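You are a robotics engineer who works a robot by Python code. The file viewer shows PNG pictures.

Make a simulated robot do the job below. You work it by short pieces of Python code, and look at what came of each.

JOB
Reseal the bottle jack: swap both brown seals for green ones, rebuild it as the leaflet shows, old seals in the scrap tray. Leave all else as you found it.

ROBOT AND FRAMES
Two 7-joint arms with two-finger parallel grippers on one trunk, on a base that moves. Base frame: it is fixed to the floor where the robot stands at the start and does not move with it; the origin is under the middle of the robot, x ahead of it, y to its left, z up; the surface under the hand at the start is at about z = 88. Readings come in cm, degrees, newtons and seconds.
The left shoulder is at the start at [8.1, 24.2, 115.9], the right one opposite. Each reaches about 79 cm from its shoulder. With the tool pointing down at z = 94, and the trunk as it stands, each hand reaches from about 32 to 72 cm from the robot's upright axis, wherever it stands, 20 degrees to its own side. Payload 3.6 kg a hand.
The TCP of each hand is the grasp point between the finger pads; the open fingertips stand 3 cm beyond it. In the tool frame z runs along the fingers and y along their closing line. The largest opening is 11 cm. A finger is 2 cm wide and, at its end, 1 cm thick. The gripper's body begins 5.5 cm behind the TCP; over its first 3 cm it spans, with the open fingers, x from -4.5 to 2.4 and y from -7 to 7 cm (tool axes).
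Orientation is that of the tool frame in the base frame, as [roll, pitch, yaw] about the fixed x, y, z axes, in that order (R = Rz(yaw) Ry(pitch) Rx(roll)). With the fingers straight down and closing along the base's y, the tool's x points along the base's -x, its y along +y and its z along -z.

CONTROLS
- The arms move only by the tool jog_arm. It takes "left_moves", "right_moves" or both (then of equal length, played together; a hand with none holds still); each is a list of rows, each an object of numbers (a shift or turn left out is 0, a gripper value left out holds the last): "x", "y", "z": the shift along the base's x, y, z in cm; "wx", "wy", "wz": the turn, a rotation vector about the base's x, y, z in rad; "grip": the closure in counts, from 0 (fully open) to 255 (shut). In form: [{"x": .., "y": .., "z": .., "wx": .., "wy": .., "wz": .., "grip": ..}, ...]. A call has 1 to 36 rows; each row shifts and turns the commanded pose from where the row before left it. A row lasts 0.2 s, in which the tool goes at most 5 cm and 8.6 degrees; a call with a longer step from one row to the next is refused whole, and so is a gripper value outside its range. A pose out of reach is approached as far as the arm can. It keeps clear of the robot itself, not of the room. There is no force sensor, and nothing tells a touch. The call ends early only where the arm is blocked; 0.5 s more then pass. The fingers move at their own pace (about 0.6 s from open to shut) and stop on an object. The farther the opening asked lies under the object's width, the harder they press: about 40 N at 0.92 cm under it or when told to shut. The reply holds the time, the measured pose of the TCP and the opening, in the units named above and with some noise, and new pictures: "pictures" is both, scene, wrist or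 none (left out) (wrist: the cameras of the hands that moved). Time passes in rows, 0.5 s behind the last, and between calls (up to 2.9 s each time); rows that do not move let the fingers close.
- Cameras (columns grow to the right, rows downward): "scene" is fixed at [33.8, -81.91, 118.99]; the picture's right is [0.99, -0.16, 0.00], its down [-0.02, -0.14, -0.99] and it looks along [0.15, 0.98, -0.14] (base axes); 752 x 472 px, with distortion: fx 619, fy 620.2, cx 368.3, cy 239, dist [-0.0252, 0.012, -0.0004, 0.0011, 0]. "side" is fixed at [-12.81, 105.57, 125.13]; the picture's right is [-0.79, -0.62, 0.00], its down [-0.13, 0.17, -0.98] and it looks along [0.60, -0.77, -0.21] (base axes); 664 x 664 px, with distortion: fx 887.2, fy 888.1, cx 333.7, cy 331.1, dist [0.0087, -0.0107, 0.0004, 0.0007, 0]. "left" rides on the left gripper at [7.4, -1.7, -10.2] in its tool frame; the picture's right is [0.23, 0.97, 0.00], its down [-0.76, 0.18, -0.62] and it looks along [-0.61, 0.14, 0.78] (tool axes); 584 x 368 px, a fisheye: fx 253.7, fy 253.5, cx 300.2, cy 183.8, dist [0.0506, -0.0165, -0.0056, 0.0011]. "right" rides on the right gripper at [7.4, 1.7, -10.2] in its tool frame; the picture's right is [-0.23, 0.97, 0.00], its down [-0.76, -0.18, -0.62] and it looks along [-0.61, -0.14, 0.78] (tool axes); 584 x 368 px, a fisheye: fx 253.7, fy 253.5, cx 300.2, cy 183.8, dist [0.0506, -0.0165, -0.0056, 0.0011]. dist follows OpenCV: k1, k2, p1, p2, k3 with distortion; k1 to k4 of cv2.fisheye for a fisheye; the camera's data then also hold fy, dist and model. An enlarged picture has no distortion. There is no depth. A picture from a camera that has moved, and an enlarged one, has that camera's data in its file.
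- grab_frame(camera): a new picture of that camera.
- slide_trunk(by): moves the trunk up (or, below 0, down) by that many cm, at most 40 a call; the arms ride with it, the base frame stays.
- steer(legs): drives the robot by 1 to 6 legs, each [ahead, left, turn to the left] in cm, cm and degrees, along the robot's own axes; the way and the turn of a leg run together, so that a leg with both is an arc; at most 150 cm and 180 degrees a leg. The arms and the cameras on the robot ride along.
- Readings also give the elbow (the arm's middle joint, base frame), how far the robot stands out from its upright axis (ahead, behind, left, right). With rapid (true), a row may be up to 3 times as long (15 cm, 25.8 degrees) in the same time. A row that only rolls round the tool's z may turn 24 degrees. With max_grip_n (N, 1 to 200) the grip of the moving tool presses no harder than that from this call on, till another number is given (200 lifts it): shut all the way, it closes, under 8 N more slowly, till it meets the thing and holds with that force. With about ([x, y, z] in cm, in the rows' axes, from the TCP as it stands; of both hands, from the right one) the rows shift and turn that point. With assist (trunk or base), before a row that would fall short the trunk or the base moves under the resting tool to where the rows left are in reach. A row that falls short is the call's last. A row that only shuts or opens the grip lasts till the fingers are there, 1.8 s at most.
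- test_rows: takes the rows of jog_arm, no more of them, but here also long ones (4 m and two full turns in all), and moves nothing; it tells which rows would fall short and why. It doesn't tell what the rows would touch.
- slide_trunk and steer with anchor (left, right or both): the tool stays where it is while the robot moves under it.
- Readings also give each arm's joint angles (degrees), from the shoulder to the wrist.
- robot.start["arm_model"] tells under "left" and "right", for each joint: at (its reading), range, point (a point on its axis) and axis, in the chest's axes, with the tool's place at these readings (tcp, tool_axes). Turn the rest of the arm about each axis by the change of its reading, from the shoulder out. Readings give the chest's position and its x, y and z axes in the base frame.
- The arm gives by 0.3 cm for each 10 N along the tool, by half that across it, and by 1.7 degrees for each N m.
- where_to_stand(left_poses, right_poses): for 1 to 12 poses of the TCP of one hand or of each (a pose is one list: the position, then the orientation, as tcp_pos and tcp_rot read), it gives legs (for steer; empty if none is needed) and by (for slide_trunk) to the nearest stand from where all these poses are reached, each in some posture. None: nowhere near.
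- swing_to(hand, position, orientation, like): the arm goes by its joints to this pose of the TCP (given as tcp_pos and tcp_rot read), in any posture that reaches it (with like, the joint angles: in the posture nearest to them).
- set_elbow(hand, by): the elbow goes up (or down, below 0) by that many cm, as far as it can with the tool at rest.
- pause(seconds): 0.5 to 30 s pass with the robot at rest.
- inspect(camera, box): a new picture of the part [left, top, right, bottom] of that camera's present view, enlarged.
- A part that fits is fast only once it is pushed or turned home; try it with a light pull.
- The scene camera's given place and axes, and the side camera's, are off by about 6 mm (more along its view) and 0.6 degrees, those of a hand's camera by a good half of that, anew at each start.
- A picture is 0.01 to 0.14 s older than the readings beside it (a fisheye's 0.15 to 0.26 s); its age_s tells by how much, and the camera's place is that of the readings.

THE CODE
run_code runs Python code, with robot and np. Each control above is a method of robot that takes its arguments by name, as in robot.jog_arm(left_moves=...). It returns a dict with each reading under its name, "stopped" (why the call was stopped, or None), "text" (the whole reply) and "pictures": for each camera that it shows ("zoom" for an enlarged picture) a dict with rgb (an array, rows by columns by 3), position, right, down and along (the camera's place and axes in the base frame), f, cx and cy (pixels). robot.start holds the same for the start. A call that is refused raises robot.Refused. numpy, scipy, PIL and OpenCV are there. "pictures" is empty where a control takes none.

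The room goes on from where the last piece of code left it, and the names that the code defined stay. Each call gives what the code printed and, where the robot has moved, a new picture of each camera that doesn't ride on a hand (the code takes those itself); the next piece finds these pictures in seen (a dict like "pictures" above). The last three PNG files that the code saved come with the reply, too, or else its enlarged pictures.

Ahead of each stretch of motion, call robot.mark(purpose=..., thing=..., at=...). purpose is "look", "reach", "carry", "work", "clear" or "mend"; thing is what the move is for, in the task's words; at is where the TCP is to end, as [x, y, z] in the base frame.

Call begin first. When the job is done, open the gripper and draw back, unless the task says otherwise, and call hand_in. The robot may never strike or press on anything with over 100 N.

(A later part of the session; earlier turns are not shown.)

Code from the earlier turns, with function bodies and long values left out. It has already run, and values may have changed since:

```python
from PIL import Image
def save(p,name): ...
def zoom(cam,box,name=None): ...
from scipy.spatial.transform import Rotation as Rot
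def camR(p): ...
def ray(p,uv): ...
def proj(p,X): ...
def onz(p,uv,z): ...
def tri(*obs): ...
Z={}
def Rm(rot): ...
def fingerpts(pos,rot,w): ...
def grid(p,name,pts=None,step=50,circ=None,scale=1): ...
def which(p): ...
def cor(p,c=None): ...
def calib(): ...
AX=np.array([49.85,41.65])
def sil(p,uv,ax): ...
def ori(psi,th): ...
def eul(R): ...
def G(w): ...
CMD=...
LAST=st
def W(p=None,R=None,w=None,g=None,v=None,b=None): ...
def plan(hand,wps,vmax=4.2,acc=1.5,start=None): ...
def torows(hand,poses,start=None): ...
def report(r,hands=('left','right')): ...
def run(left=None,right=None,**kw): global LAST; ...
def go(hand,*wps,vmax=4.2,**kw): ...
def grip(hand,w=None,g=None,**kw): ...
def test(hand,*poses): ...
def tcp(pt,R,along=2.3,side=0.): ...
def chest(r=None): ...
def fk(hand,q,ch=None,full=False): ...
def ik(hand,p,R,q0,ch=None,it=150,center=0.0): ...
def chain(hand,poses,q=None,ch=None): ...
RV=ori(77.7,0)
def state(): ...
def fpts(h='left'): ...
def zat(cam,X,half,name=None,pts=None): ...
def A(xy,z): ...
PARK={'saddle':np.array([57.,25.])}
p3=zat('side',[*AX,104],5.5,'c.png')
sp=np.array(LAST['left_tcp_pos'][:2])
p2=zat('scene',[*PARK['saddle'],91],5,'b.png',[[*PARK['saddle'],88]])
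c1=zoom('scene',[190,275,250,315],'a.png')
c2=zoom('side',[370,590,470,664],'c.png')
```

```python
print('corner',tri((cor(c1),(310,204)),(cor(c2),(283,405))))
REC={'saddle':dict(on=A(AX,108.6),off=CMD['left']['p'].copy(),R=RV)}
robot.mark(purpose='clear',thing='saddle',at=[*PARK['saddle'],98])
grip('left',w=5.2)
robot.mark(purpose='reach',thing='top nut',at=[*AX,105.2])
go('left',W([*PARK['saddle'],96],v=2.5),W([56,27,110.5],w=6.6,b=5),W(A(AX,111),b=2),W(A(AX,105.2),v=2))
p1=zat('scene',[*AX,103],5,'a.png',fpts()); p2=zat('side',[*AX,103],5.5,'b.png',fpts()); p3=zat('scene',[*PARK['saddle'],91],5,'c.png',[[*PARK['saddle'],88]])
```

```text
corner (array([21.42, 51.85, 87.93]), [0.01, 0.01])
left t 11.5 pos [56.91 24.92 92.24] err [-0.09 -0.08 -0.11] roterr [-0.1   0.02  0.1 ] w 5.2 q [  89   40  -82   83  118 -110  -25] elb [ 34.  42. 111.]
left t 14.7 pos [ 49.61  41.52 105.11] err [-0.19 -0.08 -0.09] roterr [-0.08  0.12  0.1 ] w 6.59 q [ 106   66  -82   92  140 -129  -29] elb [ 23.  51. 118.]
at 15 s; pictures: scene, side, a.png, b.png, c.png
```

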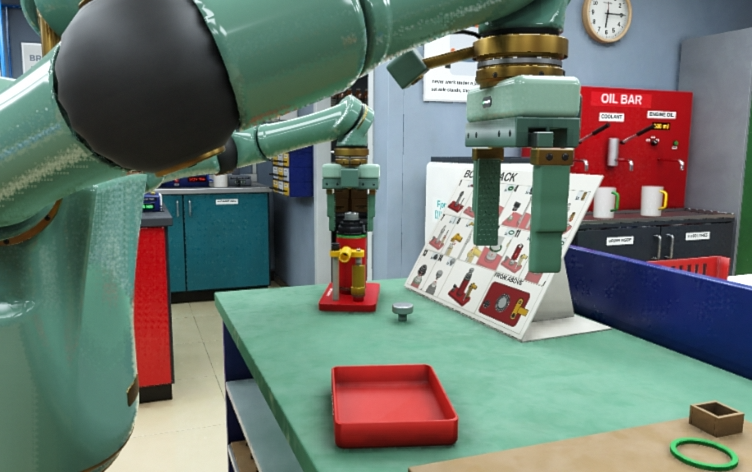

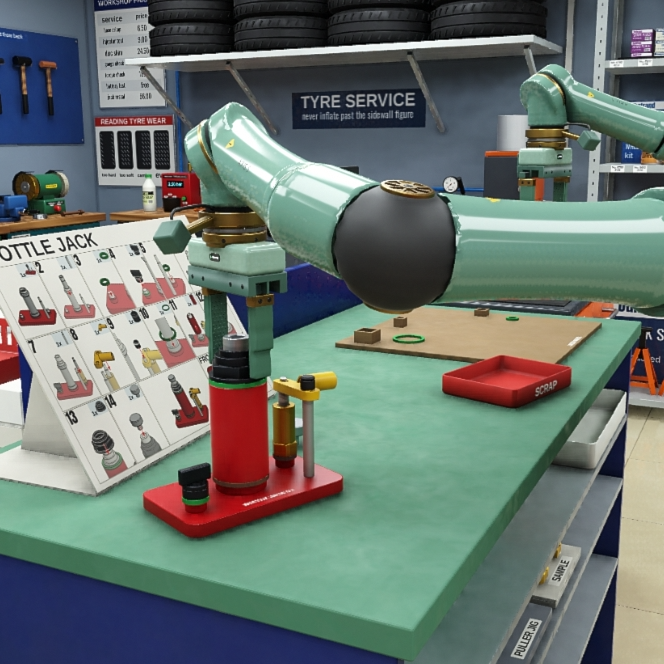

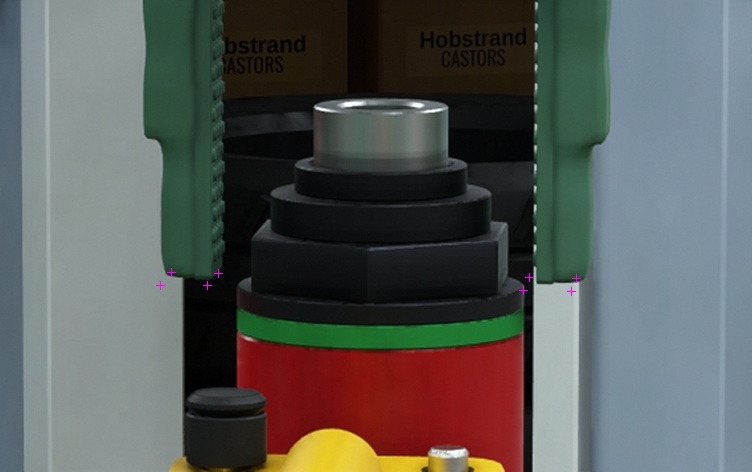

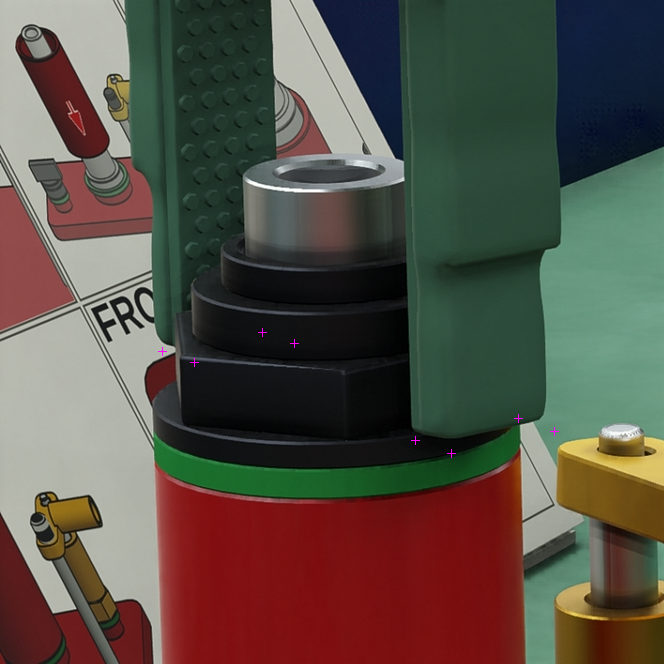

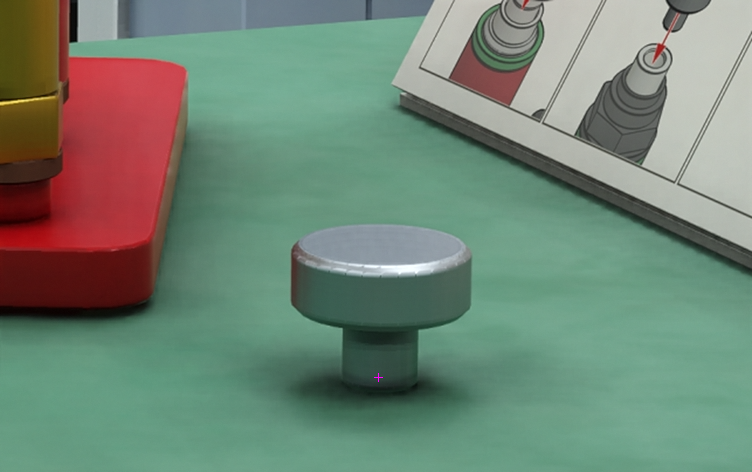

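```python
REC['nut']=dict(on=CMD['left']['p'].copy(),R=RV)
grip('left',g=255)
robot.mark(purpose='work',thing='top nut',at=[*AX,106.2])
OFF=np.array([0.,0.])
go('left',W(A(AX,106.2),v=.3))
p1=zat('side',[*AX,103],5.5,'a.png'); p2=zoom('side',[170,435,280,545],'b.png')
```

```text
left t 15.7 pos [ 49.75  41.43 105.24] err [-0.05 -0.17  0.04] roterr [-0.12 -0.08  0.1 ] w 5.09 q [ 106   66  -82   92  140 -129  -29] elb [ 23.  51. 118.]
left t 16.7 pos [ 49.75  41.43 105.25] err [-0.1  -0.22 -0.95] roterr [-0.2   0.04  0.1 ] w 5.1 q [ 106   66  -82   93  140 -129  -29] elb [ 23.  52. 117.]
at 17 s; pictures: scene, side, a.png, b.png
```

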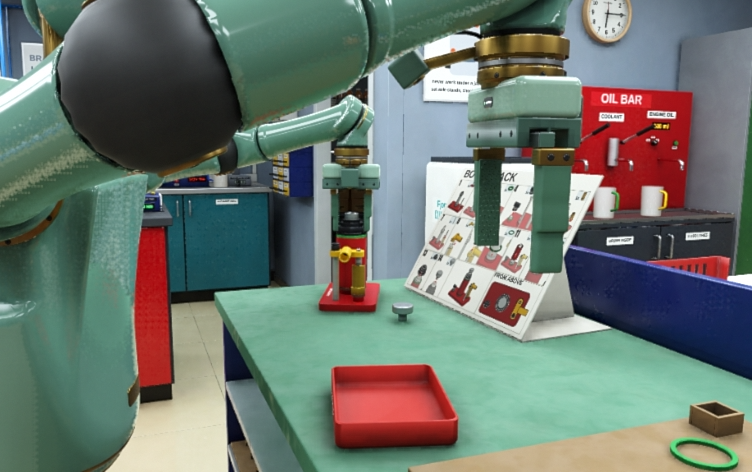

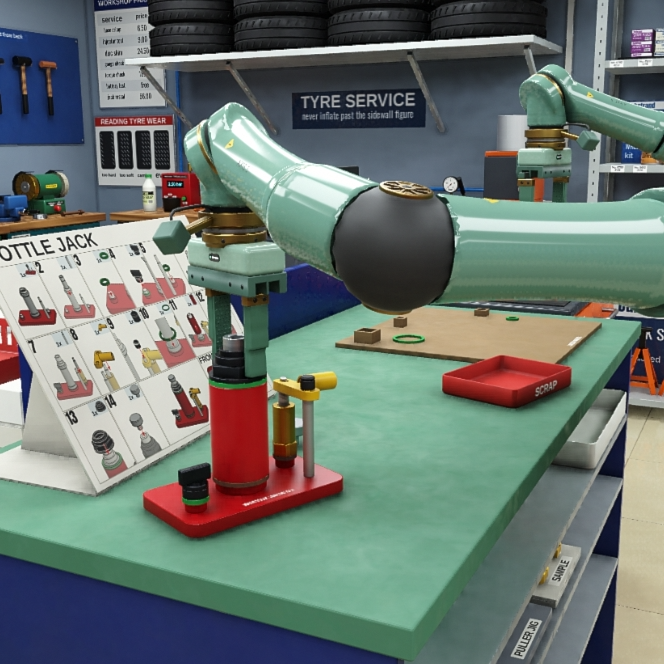

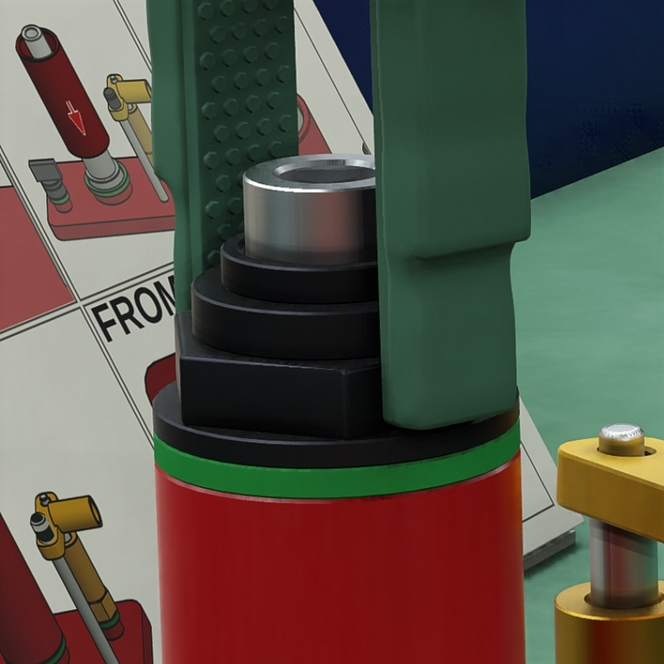

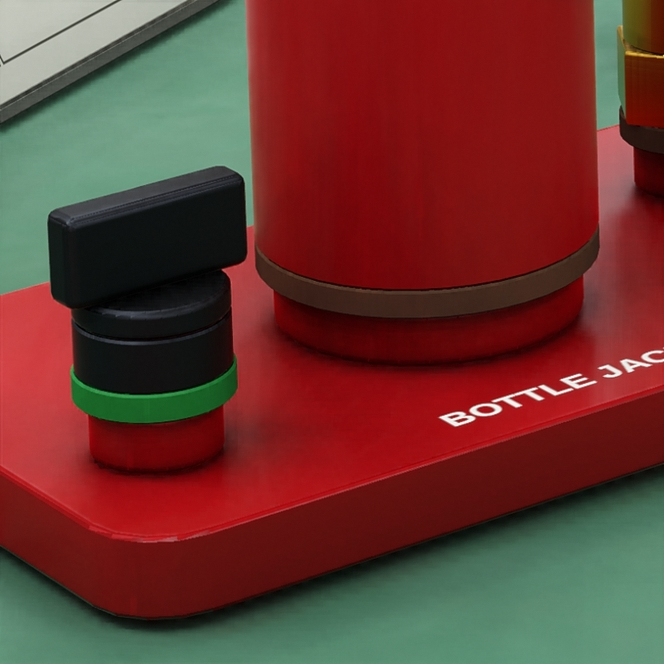

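```python
def turnposes(hand,piv,deg,dz=0,step=8,z0=None,g=None):
    c=CMD[hand]; n=int(np.ceil(abs(deg)/step)); out=[]
    p0=c['p'].copy()
    if z0 is not None: p0[2]=z0
    pv=np.array([piv[0],piv[1],p0[2]])
    for i in range(1,n+1):
        Q=Rot.from_rotvec([0,0,np.radians(deg*i/n)]).as_matrix()
        out.append((pv+Q@(p0-pv)+np.array([0,0,dz*i/n]),Q@c['R'],c['g'] if g is None else g))
    return out
PIV=np.array([49.87,41.76])
CMD0=CMD['left']['p'].copy()
robot.mark(purpose='work',thing='top nut',at=[*AX,105.35])
first=[(np.array([49.8,41.6,105.6]),RV,255)]
sv=dict(CMD['left']); CMD['left']=dict(p=np.array([49.8,41.6,105.35]),R=RV,g=255); tp=turnposes('left',PIV,25,step=5); CMD['left']=sv
run(left=first+tp)
p1=zat('side',[*AX,103],5.5,'a.png'); p2=zoom('side',[170,435,280,545],'b.png')
```

```text
left t 18.3 pos [ 49.81  41.51 105.1 ] err [-0.06 -0.08 -0.25] roterr [-0.22  0.05 -0.2 ] w 5.09 q [ 109   66  -86   92  139 -127   -6] elb [ 23.  52. 118.]
at 18 s; pictures: scene, side, a.png, b.png
```

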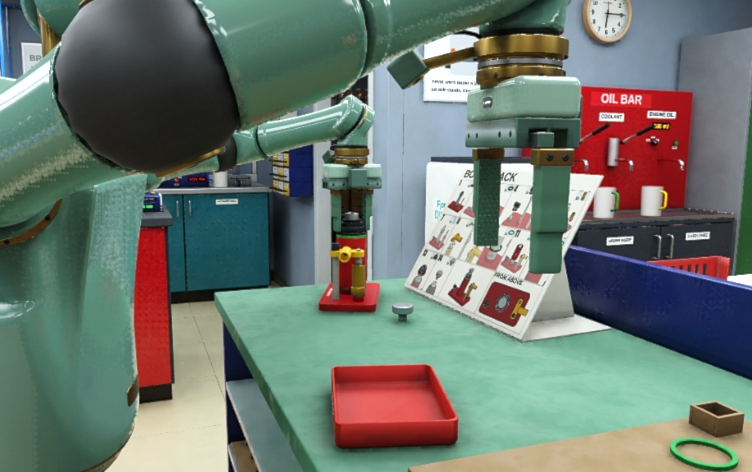

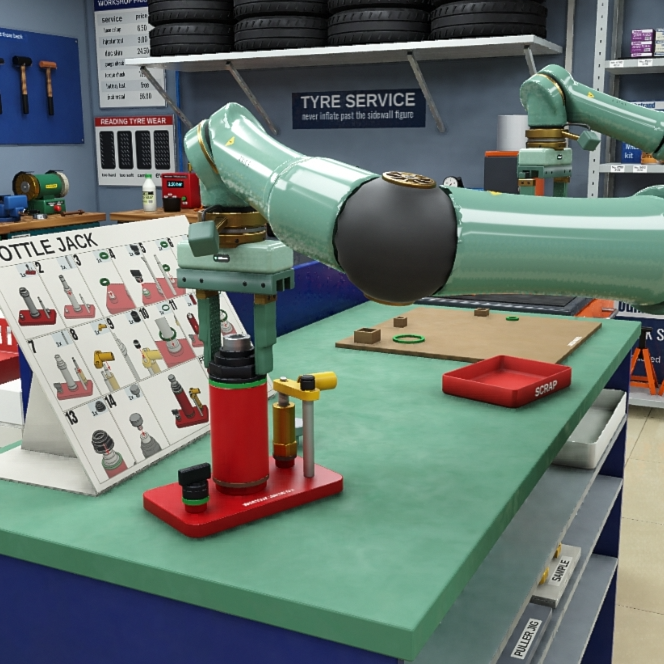

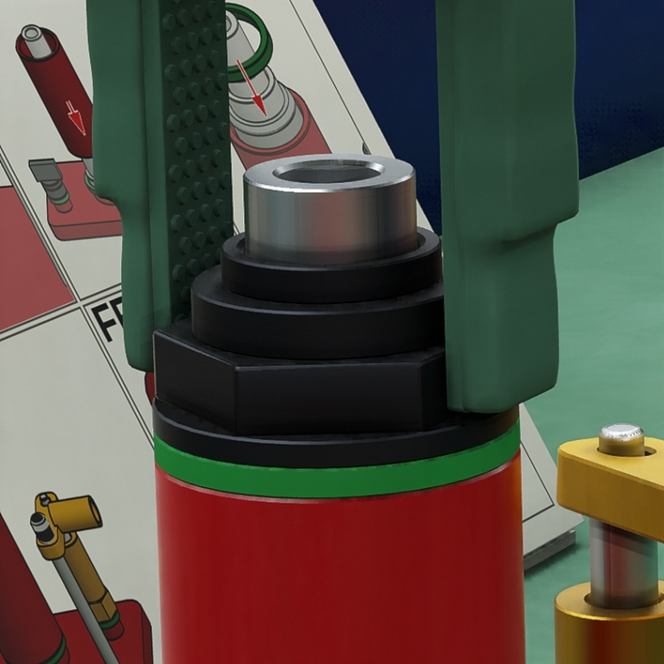

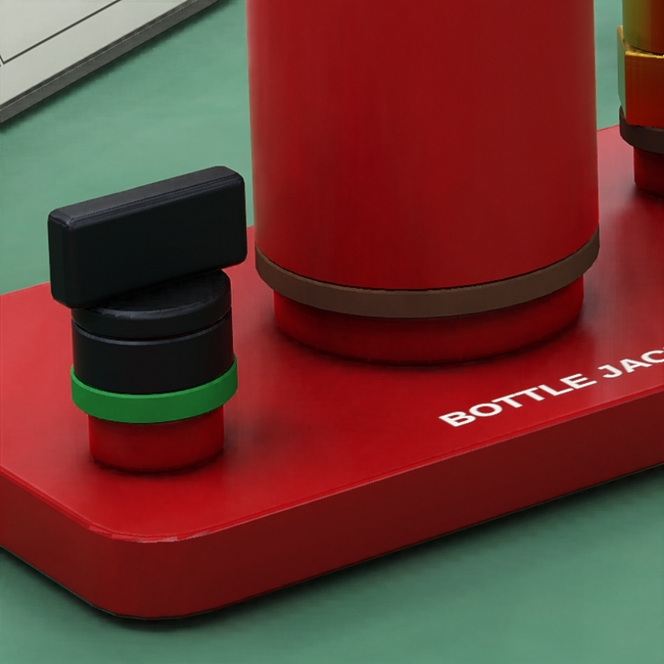

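```python
ang=25
for d in (40,35):
    r=run(left=turnposes('left',PIV,d,z0=105.55,step=8)); ang+=d
    print('turned',ang)
    if r['left_tcp_pos'][2]>105.45: break
p1=zat('side',[*AX,103],5.5,'a.png'); p2=zat('scene',[*AX,103],5,'b.png')
```

```text
left t 19.6 pos [ 49.95  41.47 105.26] err [-0.04 -0.16 -0.29] roterr [-0.06 -0.08 -0.1 ] w 5.09 q [ 114   66  -93   92  139 -124   32] elb [ 23.  51. 119.]
turned 65
left t 20.9 pos [ 49.85  41.61 105.27] err [-0.19 -0.11 -0.28] roterr [-0.  -0.1 -0.2] w 5.09 q [ 118   66  -98   92  139 -121   65] elb [ 23.  51. 120.]
turned 100
at 21 s; pictures: scene, side, a.png, b.png
```

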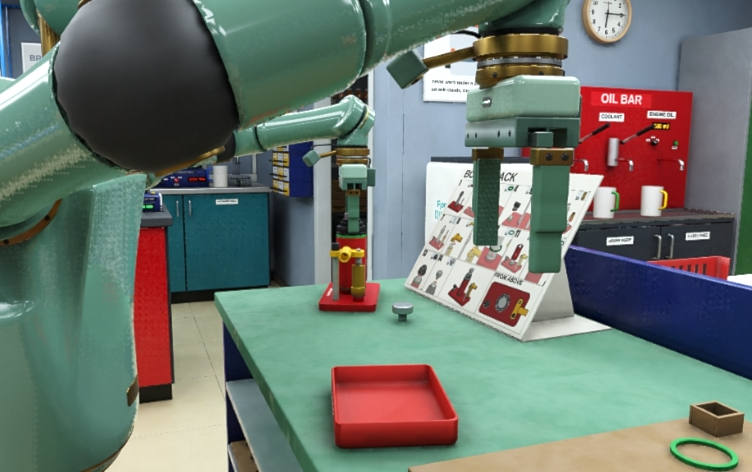

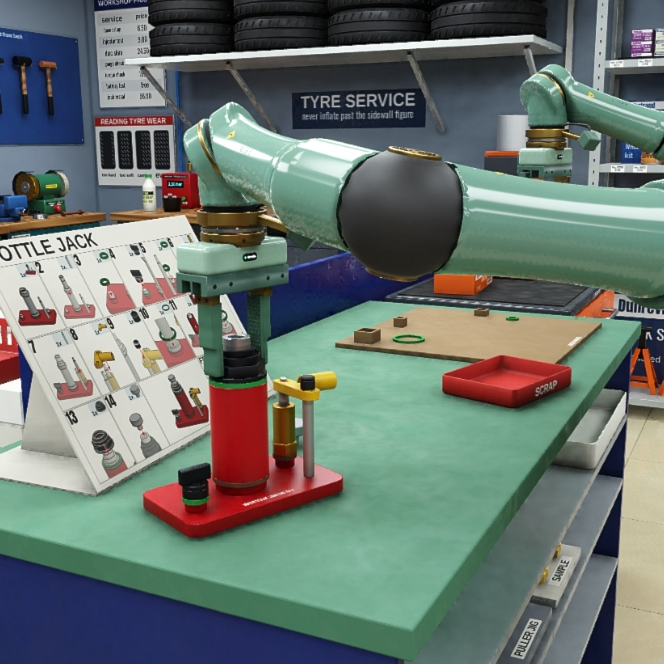

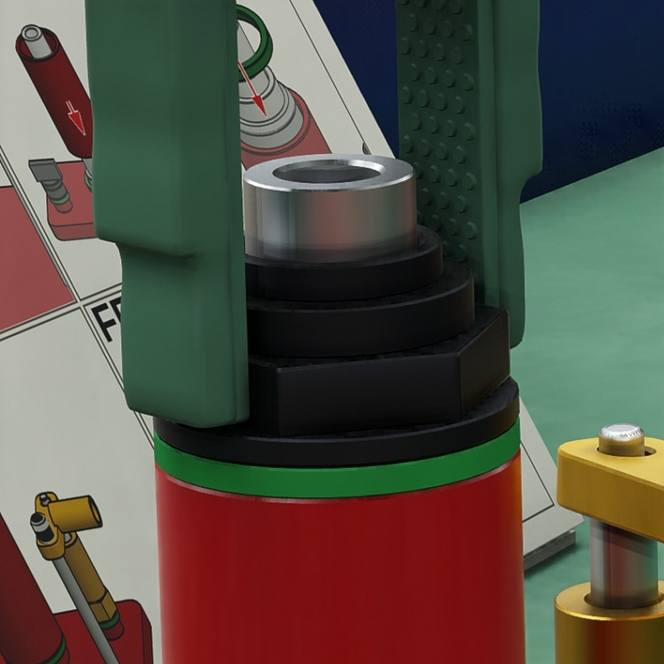

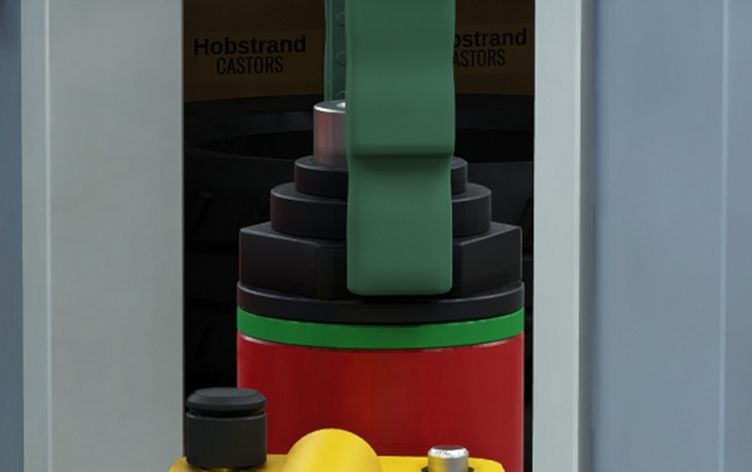

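```python
n1=zoom('side',[182,310,292,420])
a_=np.asarray(Z['d_top']['rgb']).astype(float); b_=np.asarray(n1['rgb']).astype(float)
im=np.concatenate([a_[200:500,250:530],b_[200:500,250:530]],1); im=np.clip(255*(im/255)**.5,0,255).astype(np.uint8)
Image.fromarray(im).resize((1120,600),Image.BICUBIC).save('a.png')
for name,x in (('before',a_),('now',b_)):
    col=x[:,370:400].mean(1); g=np.abs(np.diff(col,axis=0)).sum(1)
    from scipy.signal import find_peaks
    pk,_=find_peaks(g[200:500],height=4,distance=5); print(name,[(int(i+200),int(g[i+200])) for i in pk])
```

```text
before [(225, 10), (232, 7), (239, 6), (247, 13), (283, 15), (293, 6), (337, 13), (343, 5), (348, 6), (409, 11), (415, 15), (442, 45), (470, 38)]
now [(223, 10), (230, 7), (236, 4), (247, 17), (275, 4), (281, 11), (286, 18), (331, 6), (338, 26), (405, 10), (412, 24), (441, 69), (469, 44)]
at 21 s; pictures: a.png
```

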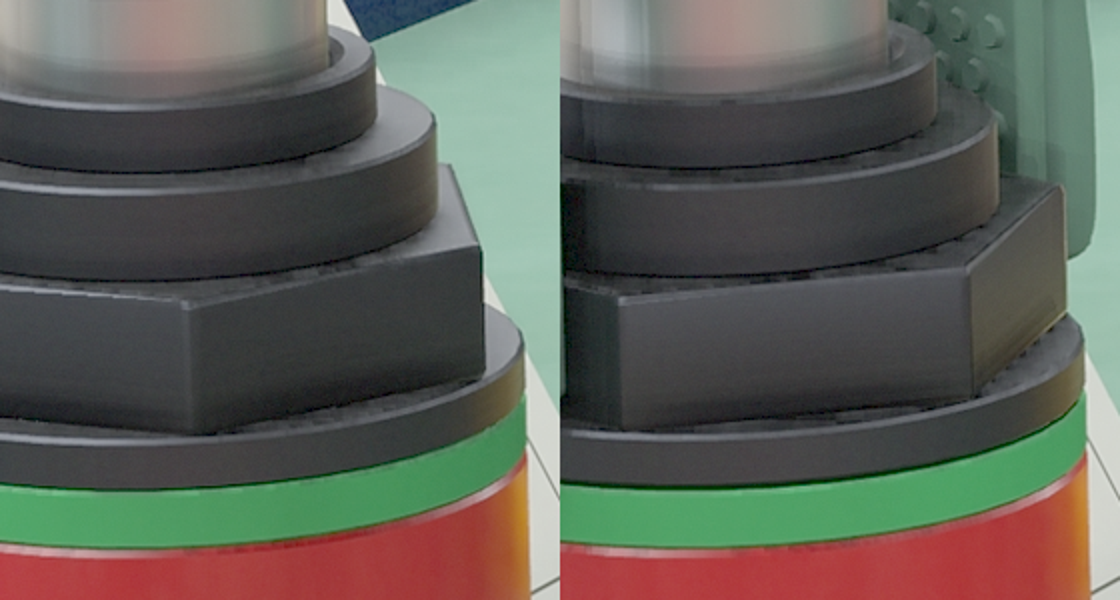

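```python
p=CMD['left']['p'].copy(); p[2]=106.2
go('left',W(p,v=.3))
def nutedges():
    n1=zoom('side',[182,310,292,420]); x=np.asarray(n1['rgb']).astype(float)
    im=np.concatenate([a_[150:500,200:530],x[150:500,200:530]],1); im=np.clip(255*(im/255)**.5,0,255).astype(np.uint8)
    Image.fromarray(im).resize((1122,595),Image.BICUBIC).save('a.png')
    col=x[:,370:400].mean(1); g=np.abs(np.diff(col,axis=0)).sum(1)
    pk,_=find_peaks(g[200:500],height=4,distance=5); print([(int(i+200),int(g[i+200])) for i in pk])
nutedges()
```

```text
left t 21.8 pos [ 49.85  41.61 105.27] err [-0.19 -0.11 -0.93] roterr [-0.  -0.1  0.1] w 5.09 q [ 118   66  -98   92  139 -121   65] elb [ 23.  51. 120.]
[(222, 10), (230, 8), (235, 4), (247, 14), (286, 18), (331, 6), (338, 23), (345, 4), (393, 4), (405, 11), (412, 24), (441, 69), (469, 44)]
at 22 s; pictures: scene, side, a.png
```

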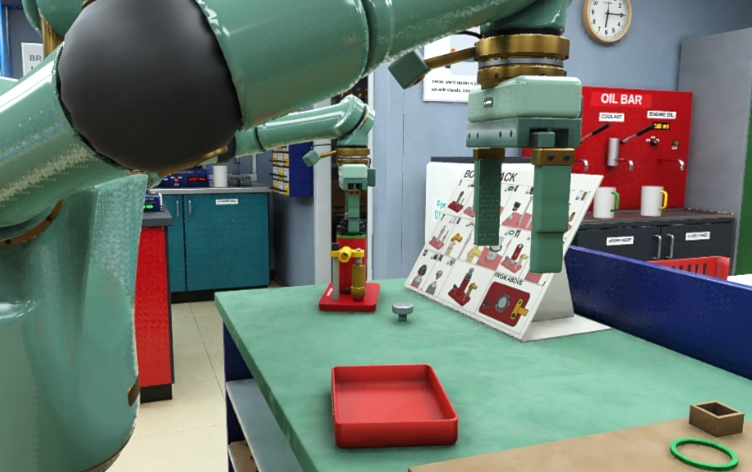

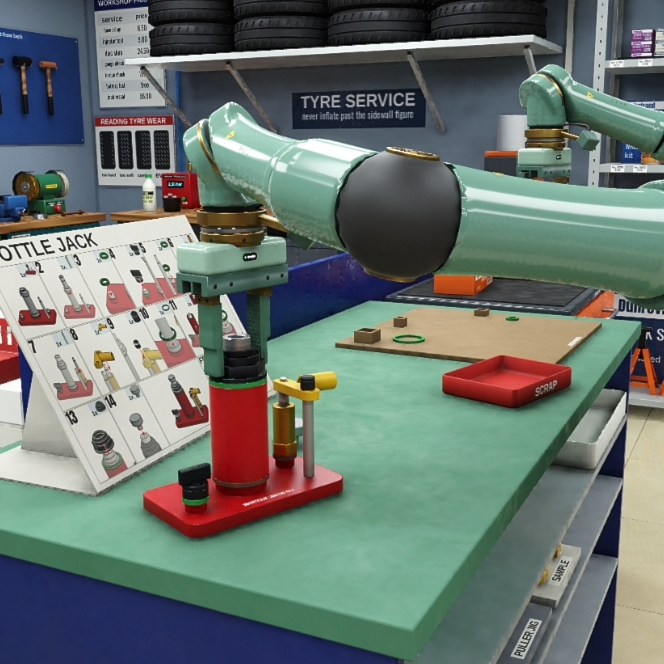

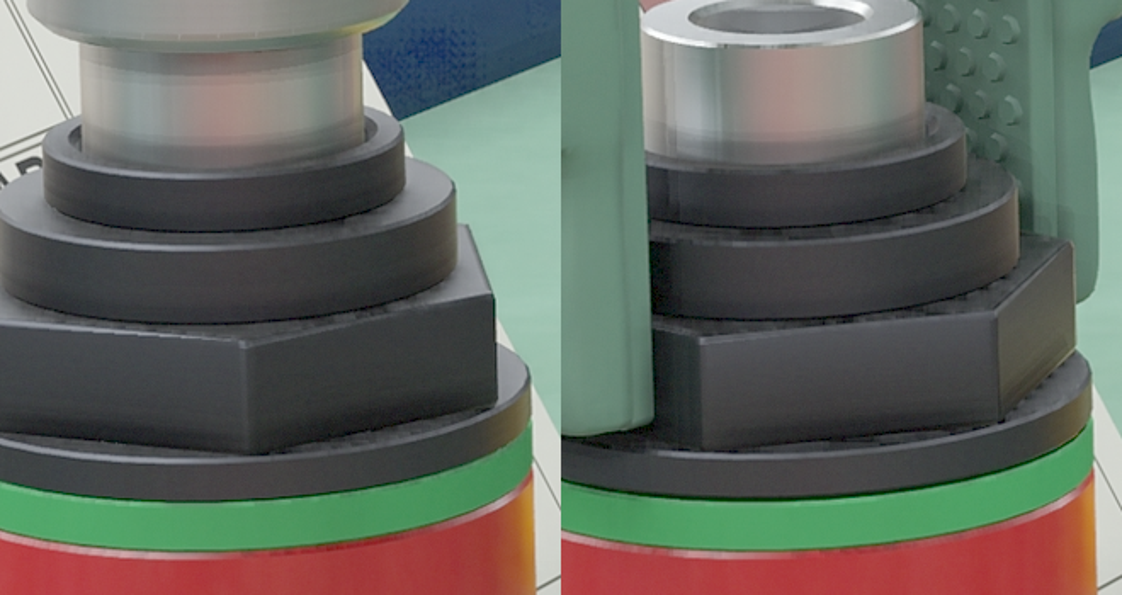

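```python
PIV=np.array([49.87,41.76])
c=CMD['left']; first=[(np.array([c['p'][0],c['p'][1],105.7]),c['R'],255)]
r=run(left=first+turnposes('left',PIV,100,z0=105.6,step=12.5)); ang+=100
nutedges()
```

```text
left t 24.0 pos [ 49.75  41.7  105.31] err [-0.13 -0.23 -0.29] roterr [-0.   0.  -0.1] w 5.09 q [ 133   64 -118   92  140 -111  158] elb [ 22.  51. 123.]
[(219, 5), (226, 4), (238, 12), (243, 18), (277, 10), (286, 7), (332, 19), (339, 35), (396, 4), (407, 25), (413, 18), (435, 19), (441, 71), (469, 45)]
at 24 s; pictures: scene, side, a.png
```

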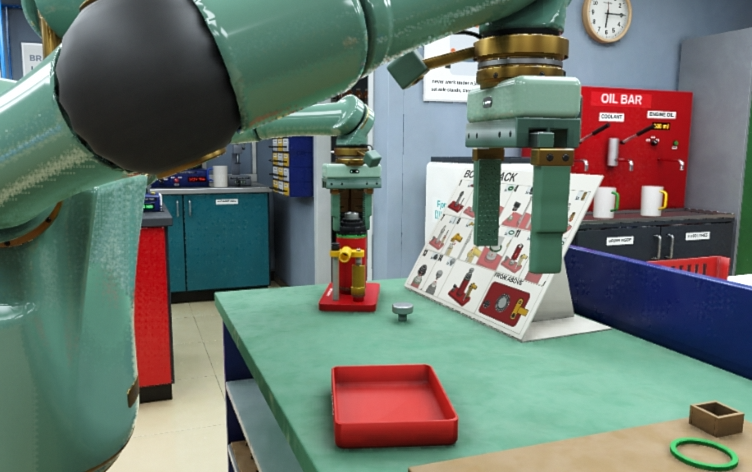

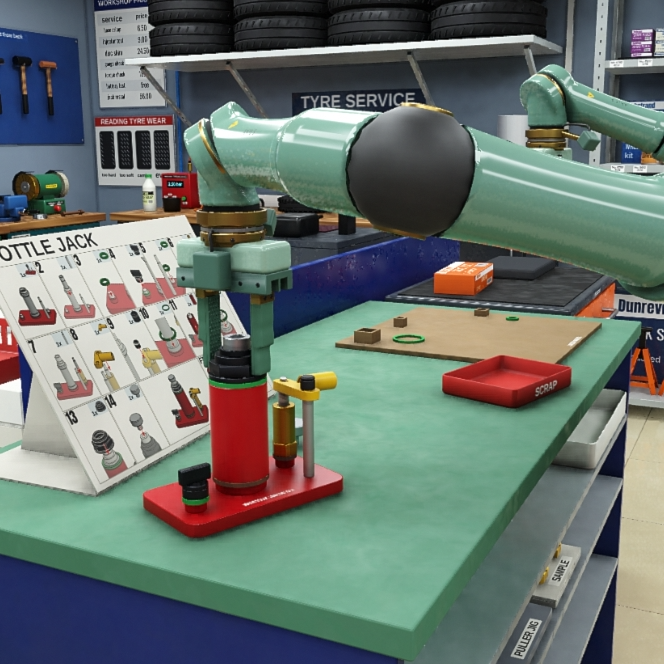

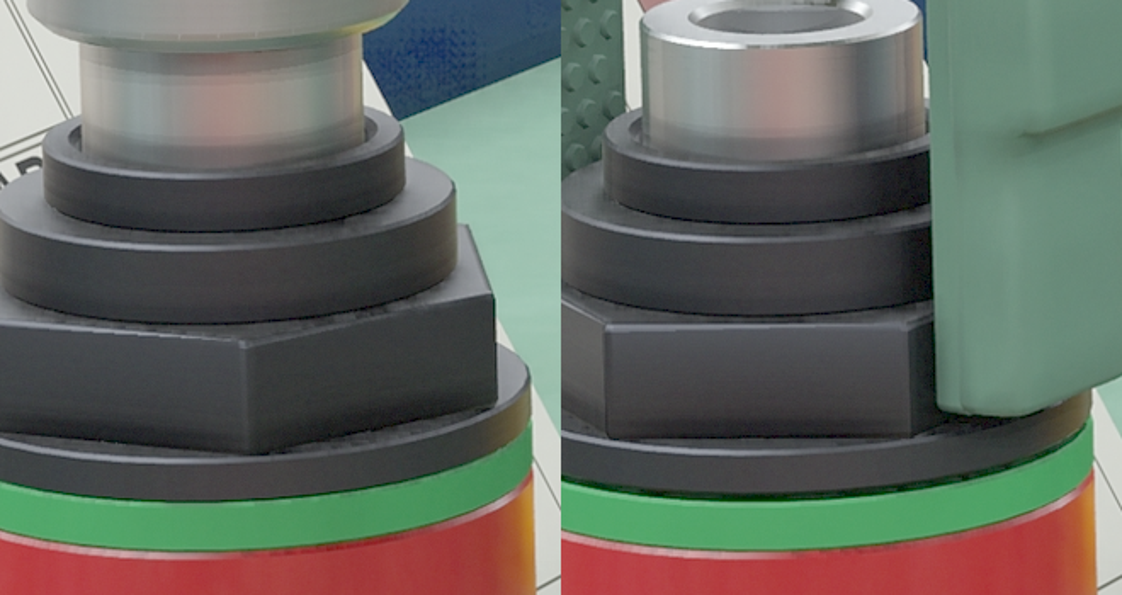

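```python
def roll(hand,p,psi0,psi1,step=20,g=None,z1=None):
    n=int(np.ceil(abs(psi1-psi0)/step))+1; g=CMD[hand]['g'] if g is None else g
    wts=np.ones(n); wts[0]=wts[-1]=.5; f=np.cumsum(wts)/wts.sum(); p=np.array(p,float)
    return [(p+np.array([0,0,0 if z1 is None else (z1-p[2])*x]),ori(psi0+(psi1-psi0)*x,0),g) for x in f]
c=CMD['left']; psi=77.7+ang
P0=np.array([*PIV,105.4])
seq=[(np.array([c['p'][0],c['p'][1],105.4]),c['R'],G(7.2)),(P0,c['R'],G(7.2))]+roll('left',P0,psi,psi-300,g=G(7.2))
run(left=seq); psi-=300
grip('left',g=255)
for k in range(4):
    z=105.7+.04*k
    c=CMD['left']
    r=run(left=[(np.array([*PIV,z]),c['R'],255)]*(k==0)+roll('left',[*PIV,z],psi,psi+70,step=18,z1=z+.04)); psi+=70; ang+=70
    print('turned',ang,'psi',psi)
    if r['left_tcp_pos'][2]>z+.04-.1: break
nutedges()
```

```text
left t 28.1 pos [ 49.8   41.74 105.36] err [-0.07 -0.02 -0.04] roterr [-0.18  0.08 -0.3 ] w 7.19 q [  91   64  -62   92  142 -143 -120] elb [ 24.  51. 115.]
left t 29.0 pos [ 49.94  41.59 105.38] err [ 0.07 -0.17 -0.02] roterr [-0.18  0.08 -0.1 ] w 5.05 q [  91   64  -62   92  142 -142 -120] elb [ 24.  51. 114.]
left t 30.6 pos [ 49.92  41.62 105.41] err [ 0.05 -0.14 -0.33] roterr [-0.28 -0.15 -0.6 ] w 5.05 q [ 101   66  -76   92  140 -132  -58] elb [ 23.  51. 117.]
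turned 270 psi 47.69999999999999
left t 31.9 pos [ 49.86  41.72 105.39] err [-0.01 -0.04 -0.39] roterr [-0.08 -0.27 -0.1 ] w 5.05 q [ 111   66  -89   92  139 -125    8] elb [ 23.  52. 119.]
turned 340 psi 117.69999999999999
left t 33.2 pos [ 49.86  41.69 105.42] err [-0.01 -0.07 -0.4 ] roterr [ 0.2   0.03 -0.1 ] w 5.05 q [ 120   66 -101   92  139 -120   74] elb [ 23.  52. 121.]
turned 410 psi 187.7
left t 34.5 pos [ 49.78  41.57 105.46] err [-0.09 -0.19 -0.4 ] roterr [-0.05  0.22 -0.4 ] w 5.05 q [ 130   64 -115   92  140 -113  139] elb [ 22.  51. 123.]
turned 480 psi 257.7
[(392, 17), (404, 21), (428, 14), (435, 7), (441, 63), (469, 45)]
at 34 s; pictures: scene, side, a.png
```

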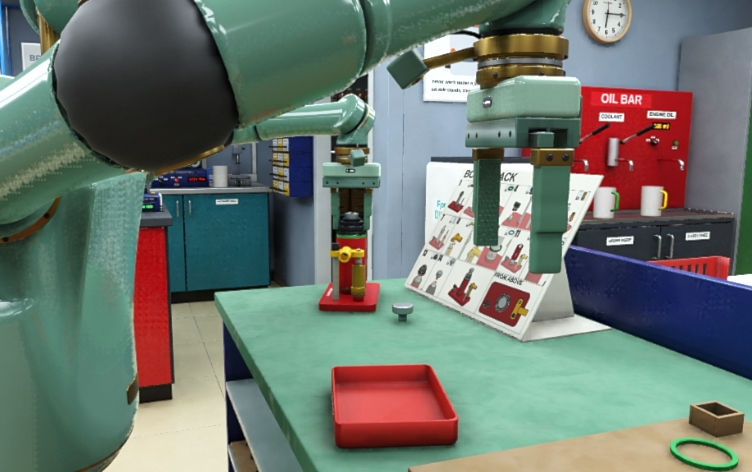

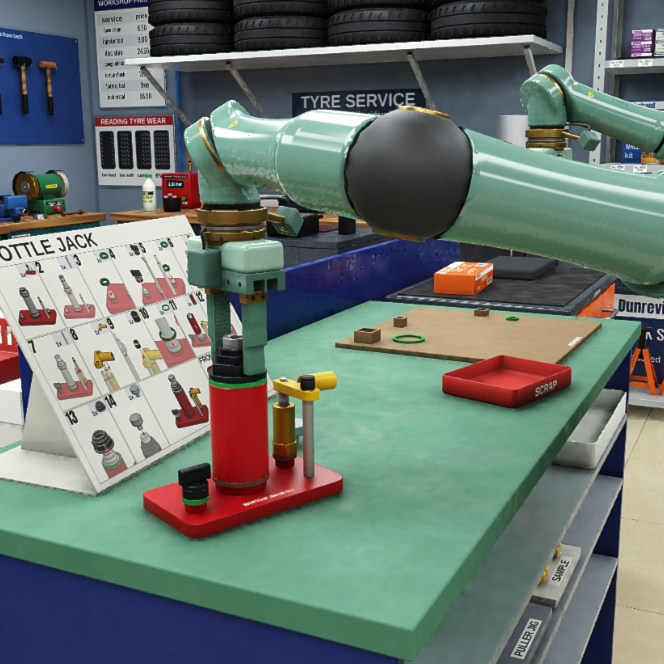

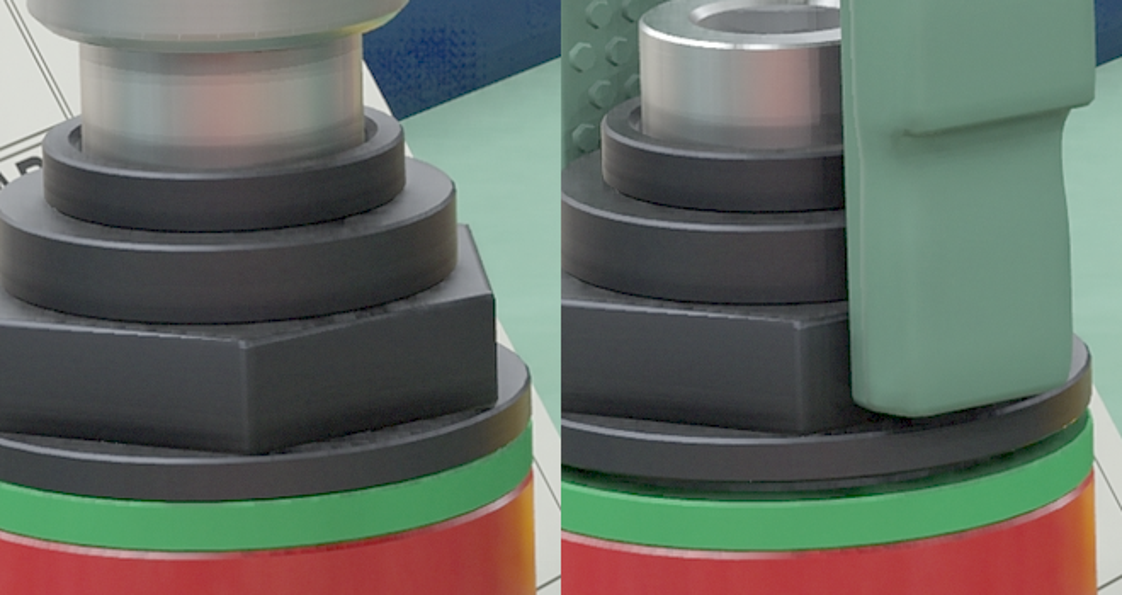

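```python
c=CMD['left']; P0=np.array([*PIV,105.5])
run(left=[(P0,c['R'],G(7.2)),(P0,c['R'],G(7.2))]+roll('left',P0,psi,psi-300,step=22,g=G(7.2))); psi-=300
grip('left',g=255)
for k in range(4):
    z=105.85+.04*k
    c=CMD['left']
    r=run(left=[(np.array([*PIV,z]),c['R'],255)]*(k==0)+roll('left',[*PIV,z],psi,psi+75,step=19,z1=z+.04)); psi+=75; ang+=75
    print('turned',ang,'psi',psi)
    if r['left_tcp_pos'][2]>z+.04-.15: break
nutedges()
```

```text
left t 38.2 pos [ 49.92  41.74 105.45] err [ 0.05 -0.02 -0.05] roterr [-0.22  0.06 -0.2 ] w 7.14 q [  87   63  -57   91  144 -146 -138] elb [ 24.  51. 114.]
left t 39.2 pos [ 49.82  41.54 105.49] err [-0.05 -0.22 -0.01] roterr [-0.36  0.2  -0.2 ] w 5.05 q [  87   63  -57   91  144 -146 -138] elb [ 25.  51. 114.]
left t 40.8 pos [ 49.8   41.55 105.52] err [-0.07 -0.21 -0.37] roterr [-0.34 -0.21 -0.6 ] w 5.05 q [  99   66  -74   92  140 -134  -72] elb [ 23.  52. 117.]
turned 555 psi 32.69999999999999
left t 42.2 pos [ 49.69  41.61 105.58] err [-0.18 -0.15 -0.35] roterr [-0.23 -0.28 -0.2 ] w 5.05 q [ 110   66  -88   92  139 -126   -2] elb [ 23.  52. 119.]
turned 630 psi 107.69999999999999
left t 43.5 pos [ 49.7   41.59 105.61] err [-0.17 -0.17 -0.36] roterr [ 0.2   0.11 -0.4 ] w 5.05 q [ 119   66 -100   92  139 -120   69] elb [ 23.  51. 120.]
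turned 705 psi 182.7
left t 44.8 pos [ 49.84  41.5  105.57] err [-0.03 -0.26 -0.44] roterr [ 0.02  0.1  -0.3 ] w 5.05 q [ 130   64 -115   92  140 -113  139] elb [ 22.  51. 123.]
turned 780 psi 257.7
[(218, 4), (382, 17), (387, 20), (397, 15), (421, 17), (426, 23), (435, 12), (441, 59), (469, 45)]
at 45 s; pictures: scene, side, a.png
```

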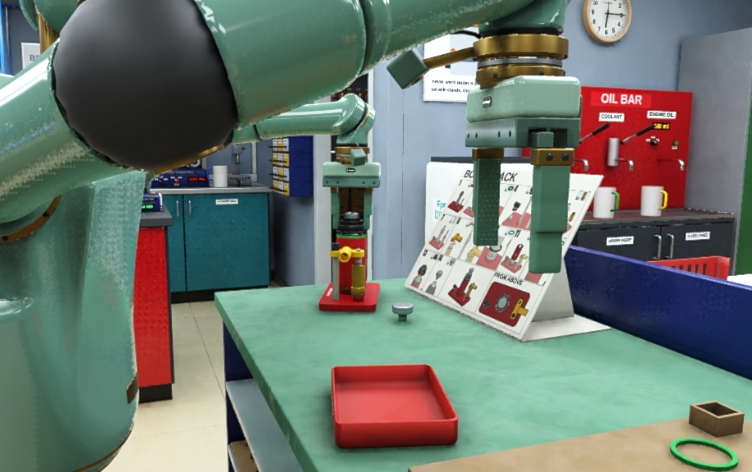

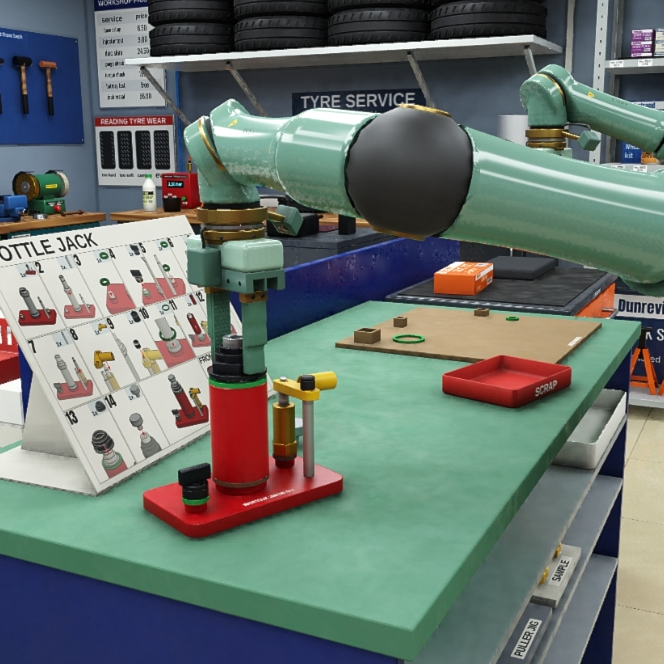

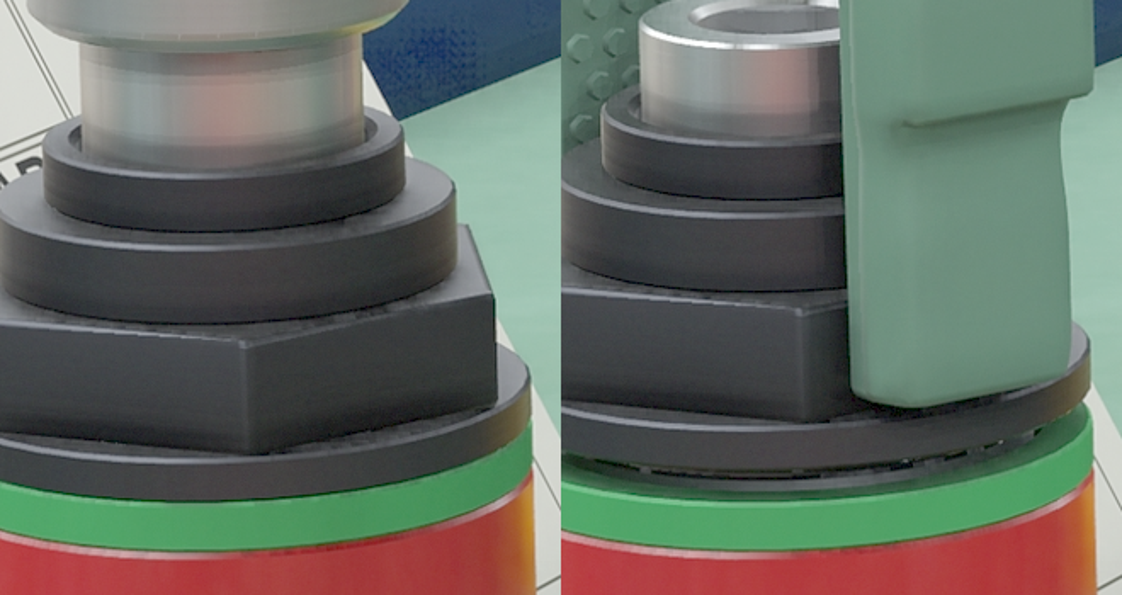

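```python
def unscrew_round(zg):
    global psi,ang
    c=CMD['left']; P0=np.array([*PIV,zg])
    run(left=[(P0,c['R'],G(7.2)),(P0,c['R'],G(7.2))]+roll('left',P0,psi,psi-300,step=22,g=G(7.2))); psi-=300
    grip('left',g=255)
    for k in range(3):
        z=zg+.35+.045*k
        c=CMD['left']
        r=run(left=[(np.array([*PIV,z]),c['R'],255)]*(k==0)+roll('left',[*PIV,z],psi,psi+100,step=20,z1=z+.045)); psi+=100; ang+=100
        print('turned',ang,'psi',psi)
        if r['left_tcp_pos'][2]>z+.045-.15: return True
    return False
free_=unscrew_round(105.63)
nutedges()
```

```text
left t 48.5 pos [ 49.78  41.78 105.6 ] err [-0.09  0.02 -0.03] roterr [-0.07  0.07 -0.2 ] w 7.18 q [  90   64  -60   92  143 -144 -139] elb [ 24.  51. 115.]
left t 49.5 pos [ 49.7   41.79 105.44] err [-0.17  0.03 -0.19] roterr [-0.15  0.13 -0.2 ] w 5.08 q [  90   64  -60   92  143 -144 -139] elb [ 24.  51. 115.]
left t 51.3 pos [ 49.75  41.58 105.52] err [-0.12 -0.18 -0.5 ] roterr [-0.36 -0.01 -0.5 ] w 5.08 q [ 105   66  -81   92  140 -130  -49] elb [ 23.  52. 118.]
turned 880 psi 57.69999999999999
left t 52.8 pos [ 49.93  41.53 105.52] err [ 0.06 -0.23 -0.55] roterr [ 0.02 -0.22 -0.5 ] w 5.08 q [ 118   66  -98   92  139 -121   45] elb [ 23.  52. 120.]
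turned 980 psi 157.7
left t 54.3 pos [ 49.85  41.66 105.61] err [-0.02 -0.1  -0.5 ] roterr [ 0.24  0.15 -0.1 ] w 5.08 q [ 132   64 -118   92  140 -112  139] elb [ 22.  51. 124.]
turned 1080 psi 257.7
[(217, 6), (384, 20), (389, 13), (414, 14), (419, 15), (429, 19), (435, 15), (441, 53), (469, 44)]
at 54 s; pictures: scene, side, a.png
```

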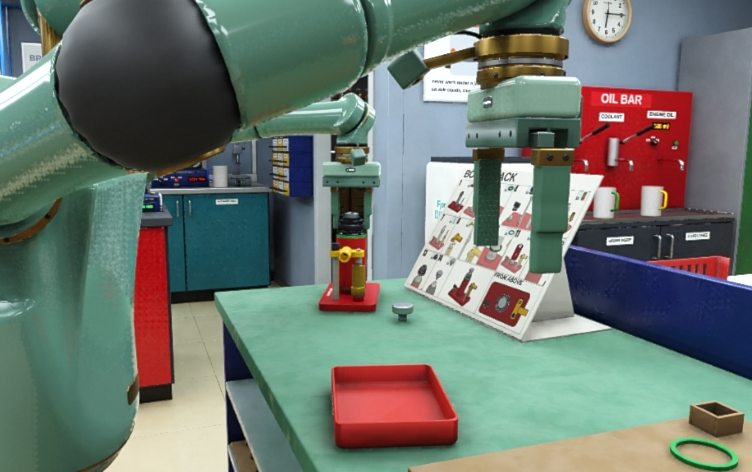

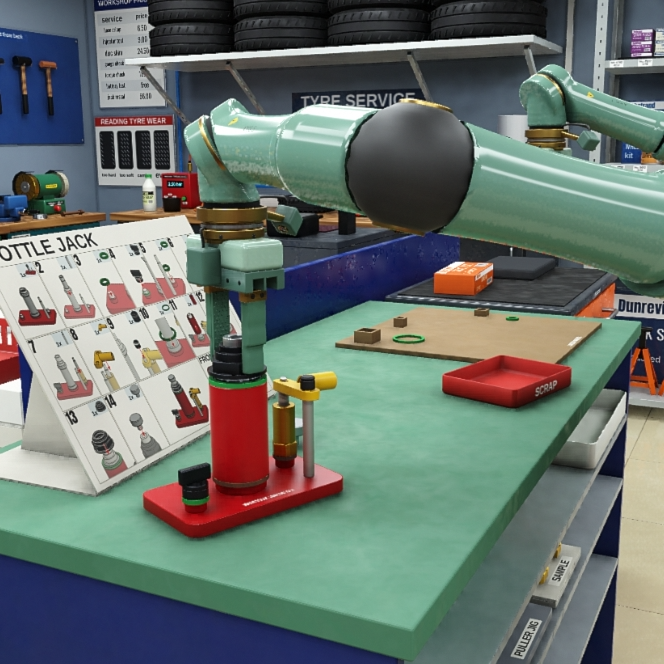

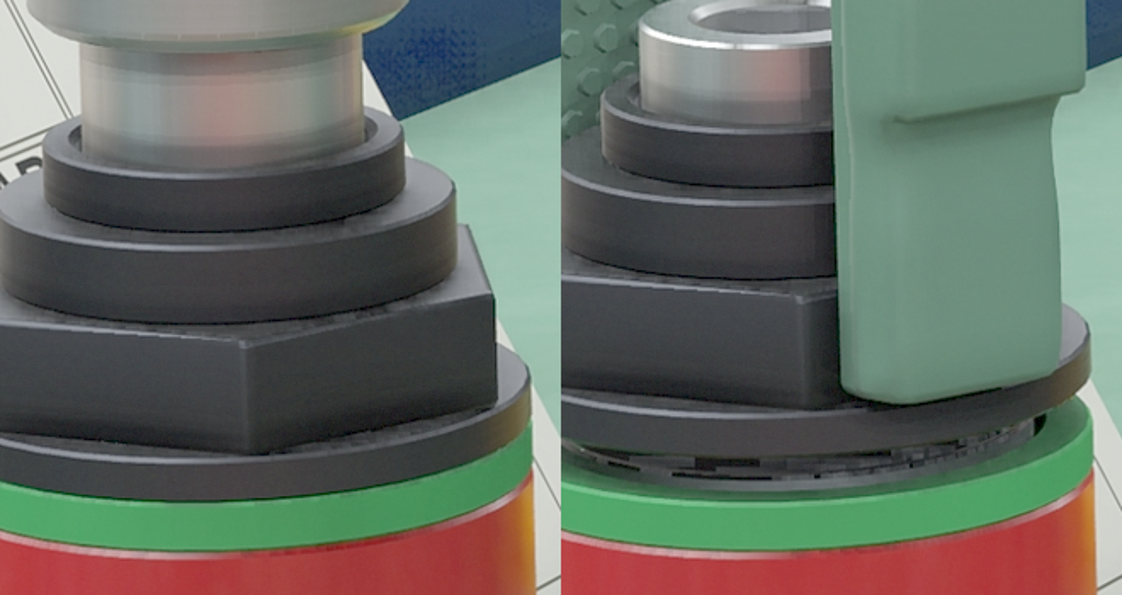

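```python
r=run(left=roll('left',[*PIV,106.12],psi,psi+22,step=12,z1=106.15)); psi+=22; ang+=22
if r['left_tcp_pos'][2]<105.98:
    free_=unscrew_round(105.82)
nutedges()
```

```text
left t 55.2 pos [ 49.82  41.67 105.62] err [-0.05 -0.09 -0.53] roterr [0.16 0.23 0.1 ] w 5.08 q [ 135   63 -121   92  140 -110  160] elb [ 22.  51. 124.]
left t 59.1 pos [ 49.9   41.66 105.66] err [ 0.03 -0.1  -0.16] roterr [ 0.35  0.08 -0.2 ] w 7.16 q [  94   64  -66   91  142 -141 -120] elb [ 24.  51. 116.]
left t 60.0 pos [ 49.86  41.6  105.65] err [-0.01 -0.16 -0.17] roterr [-0.06  0.13 -0.3 ] w 5.1 q [  94   64  -66   92  142 -140 -120] elb [ 24.  51. 116.]
left t 61.8 pos [ 49.87  41.57 105.69] err [ 0.   -0.19 -0.52] roterr [-0.08  0.12 -0.1 ] w 5.1 q [ 108   66  -86   92  140 -128  -28] elb [ 23.  51. 119.]
turned 1202 psi 79.69999999999999
left t 63.5 pos [ 49.8   41.67 105.78] err [-0.07 -0.09 -0.48] roterr [-0.   0.  -0.2] w 5.1 q [ 122   66 -104   92  139 -118   65] elb [ 23.  52. 121.]
turned 1302 psi 179.7
left t 65.2 pos [ 49.78  41.69 105.83] err [-0.09 -0.07 -0.47] roterr [-0.03  0.2   0.  ] w 5.1 q [ 137   63 -125   92  141 -108  158] elb [ 22.  51. 125.]
turned 1402 psi 279.7
[(203, 4), (212, 22), (249, 17), (259, 10), (303, 10), (309, 70), (365, 6), (377, 29), (383, 13), (408, 9), (416, 26), (422, 26), (427, 17), (435, 19), (441, 55), (469, 45)]
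at 65 s; pictures: scene, side, a.png
```

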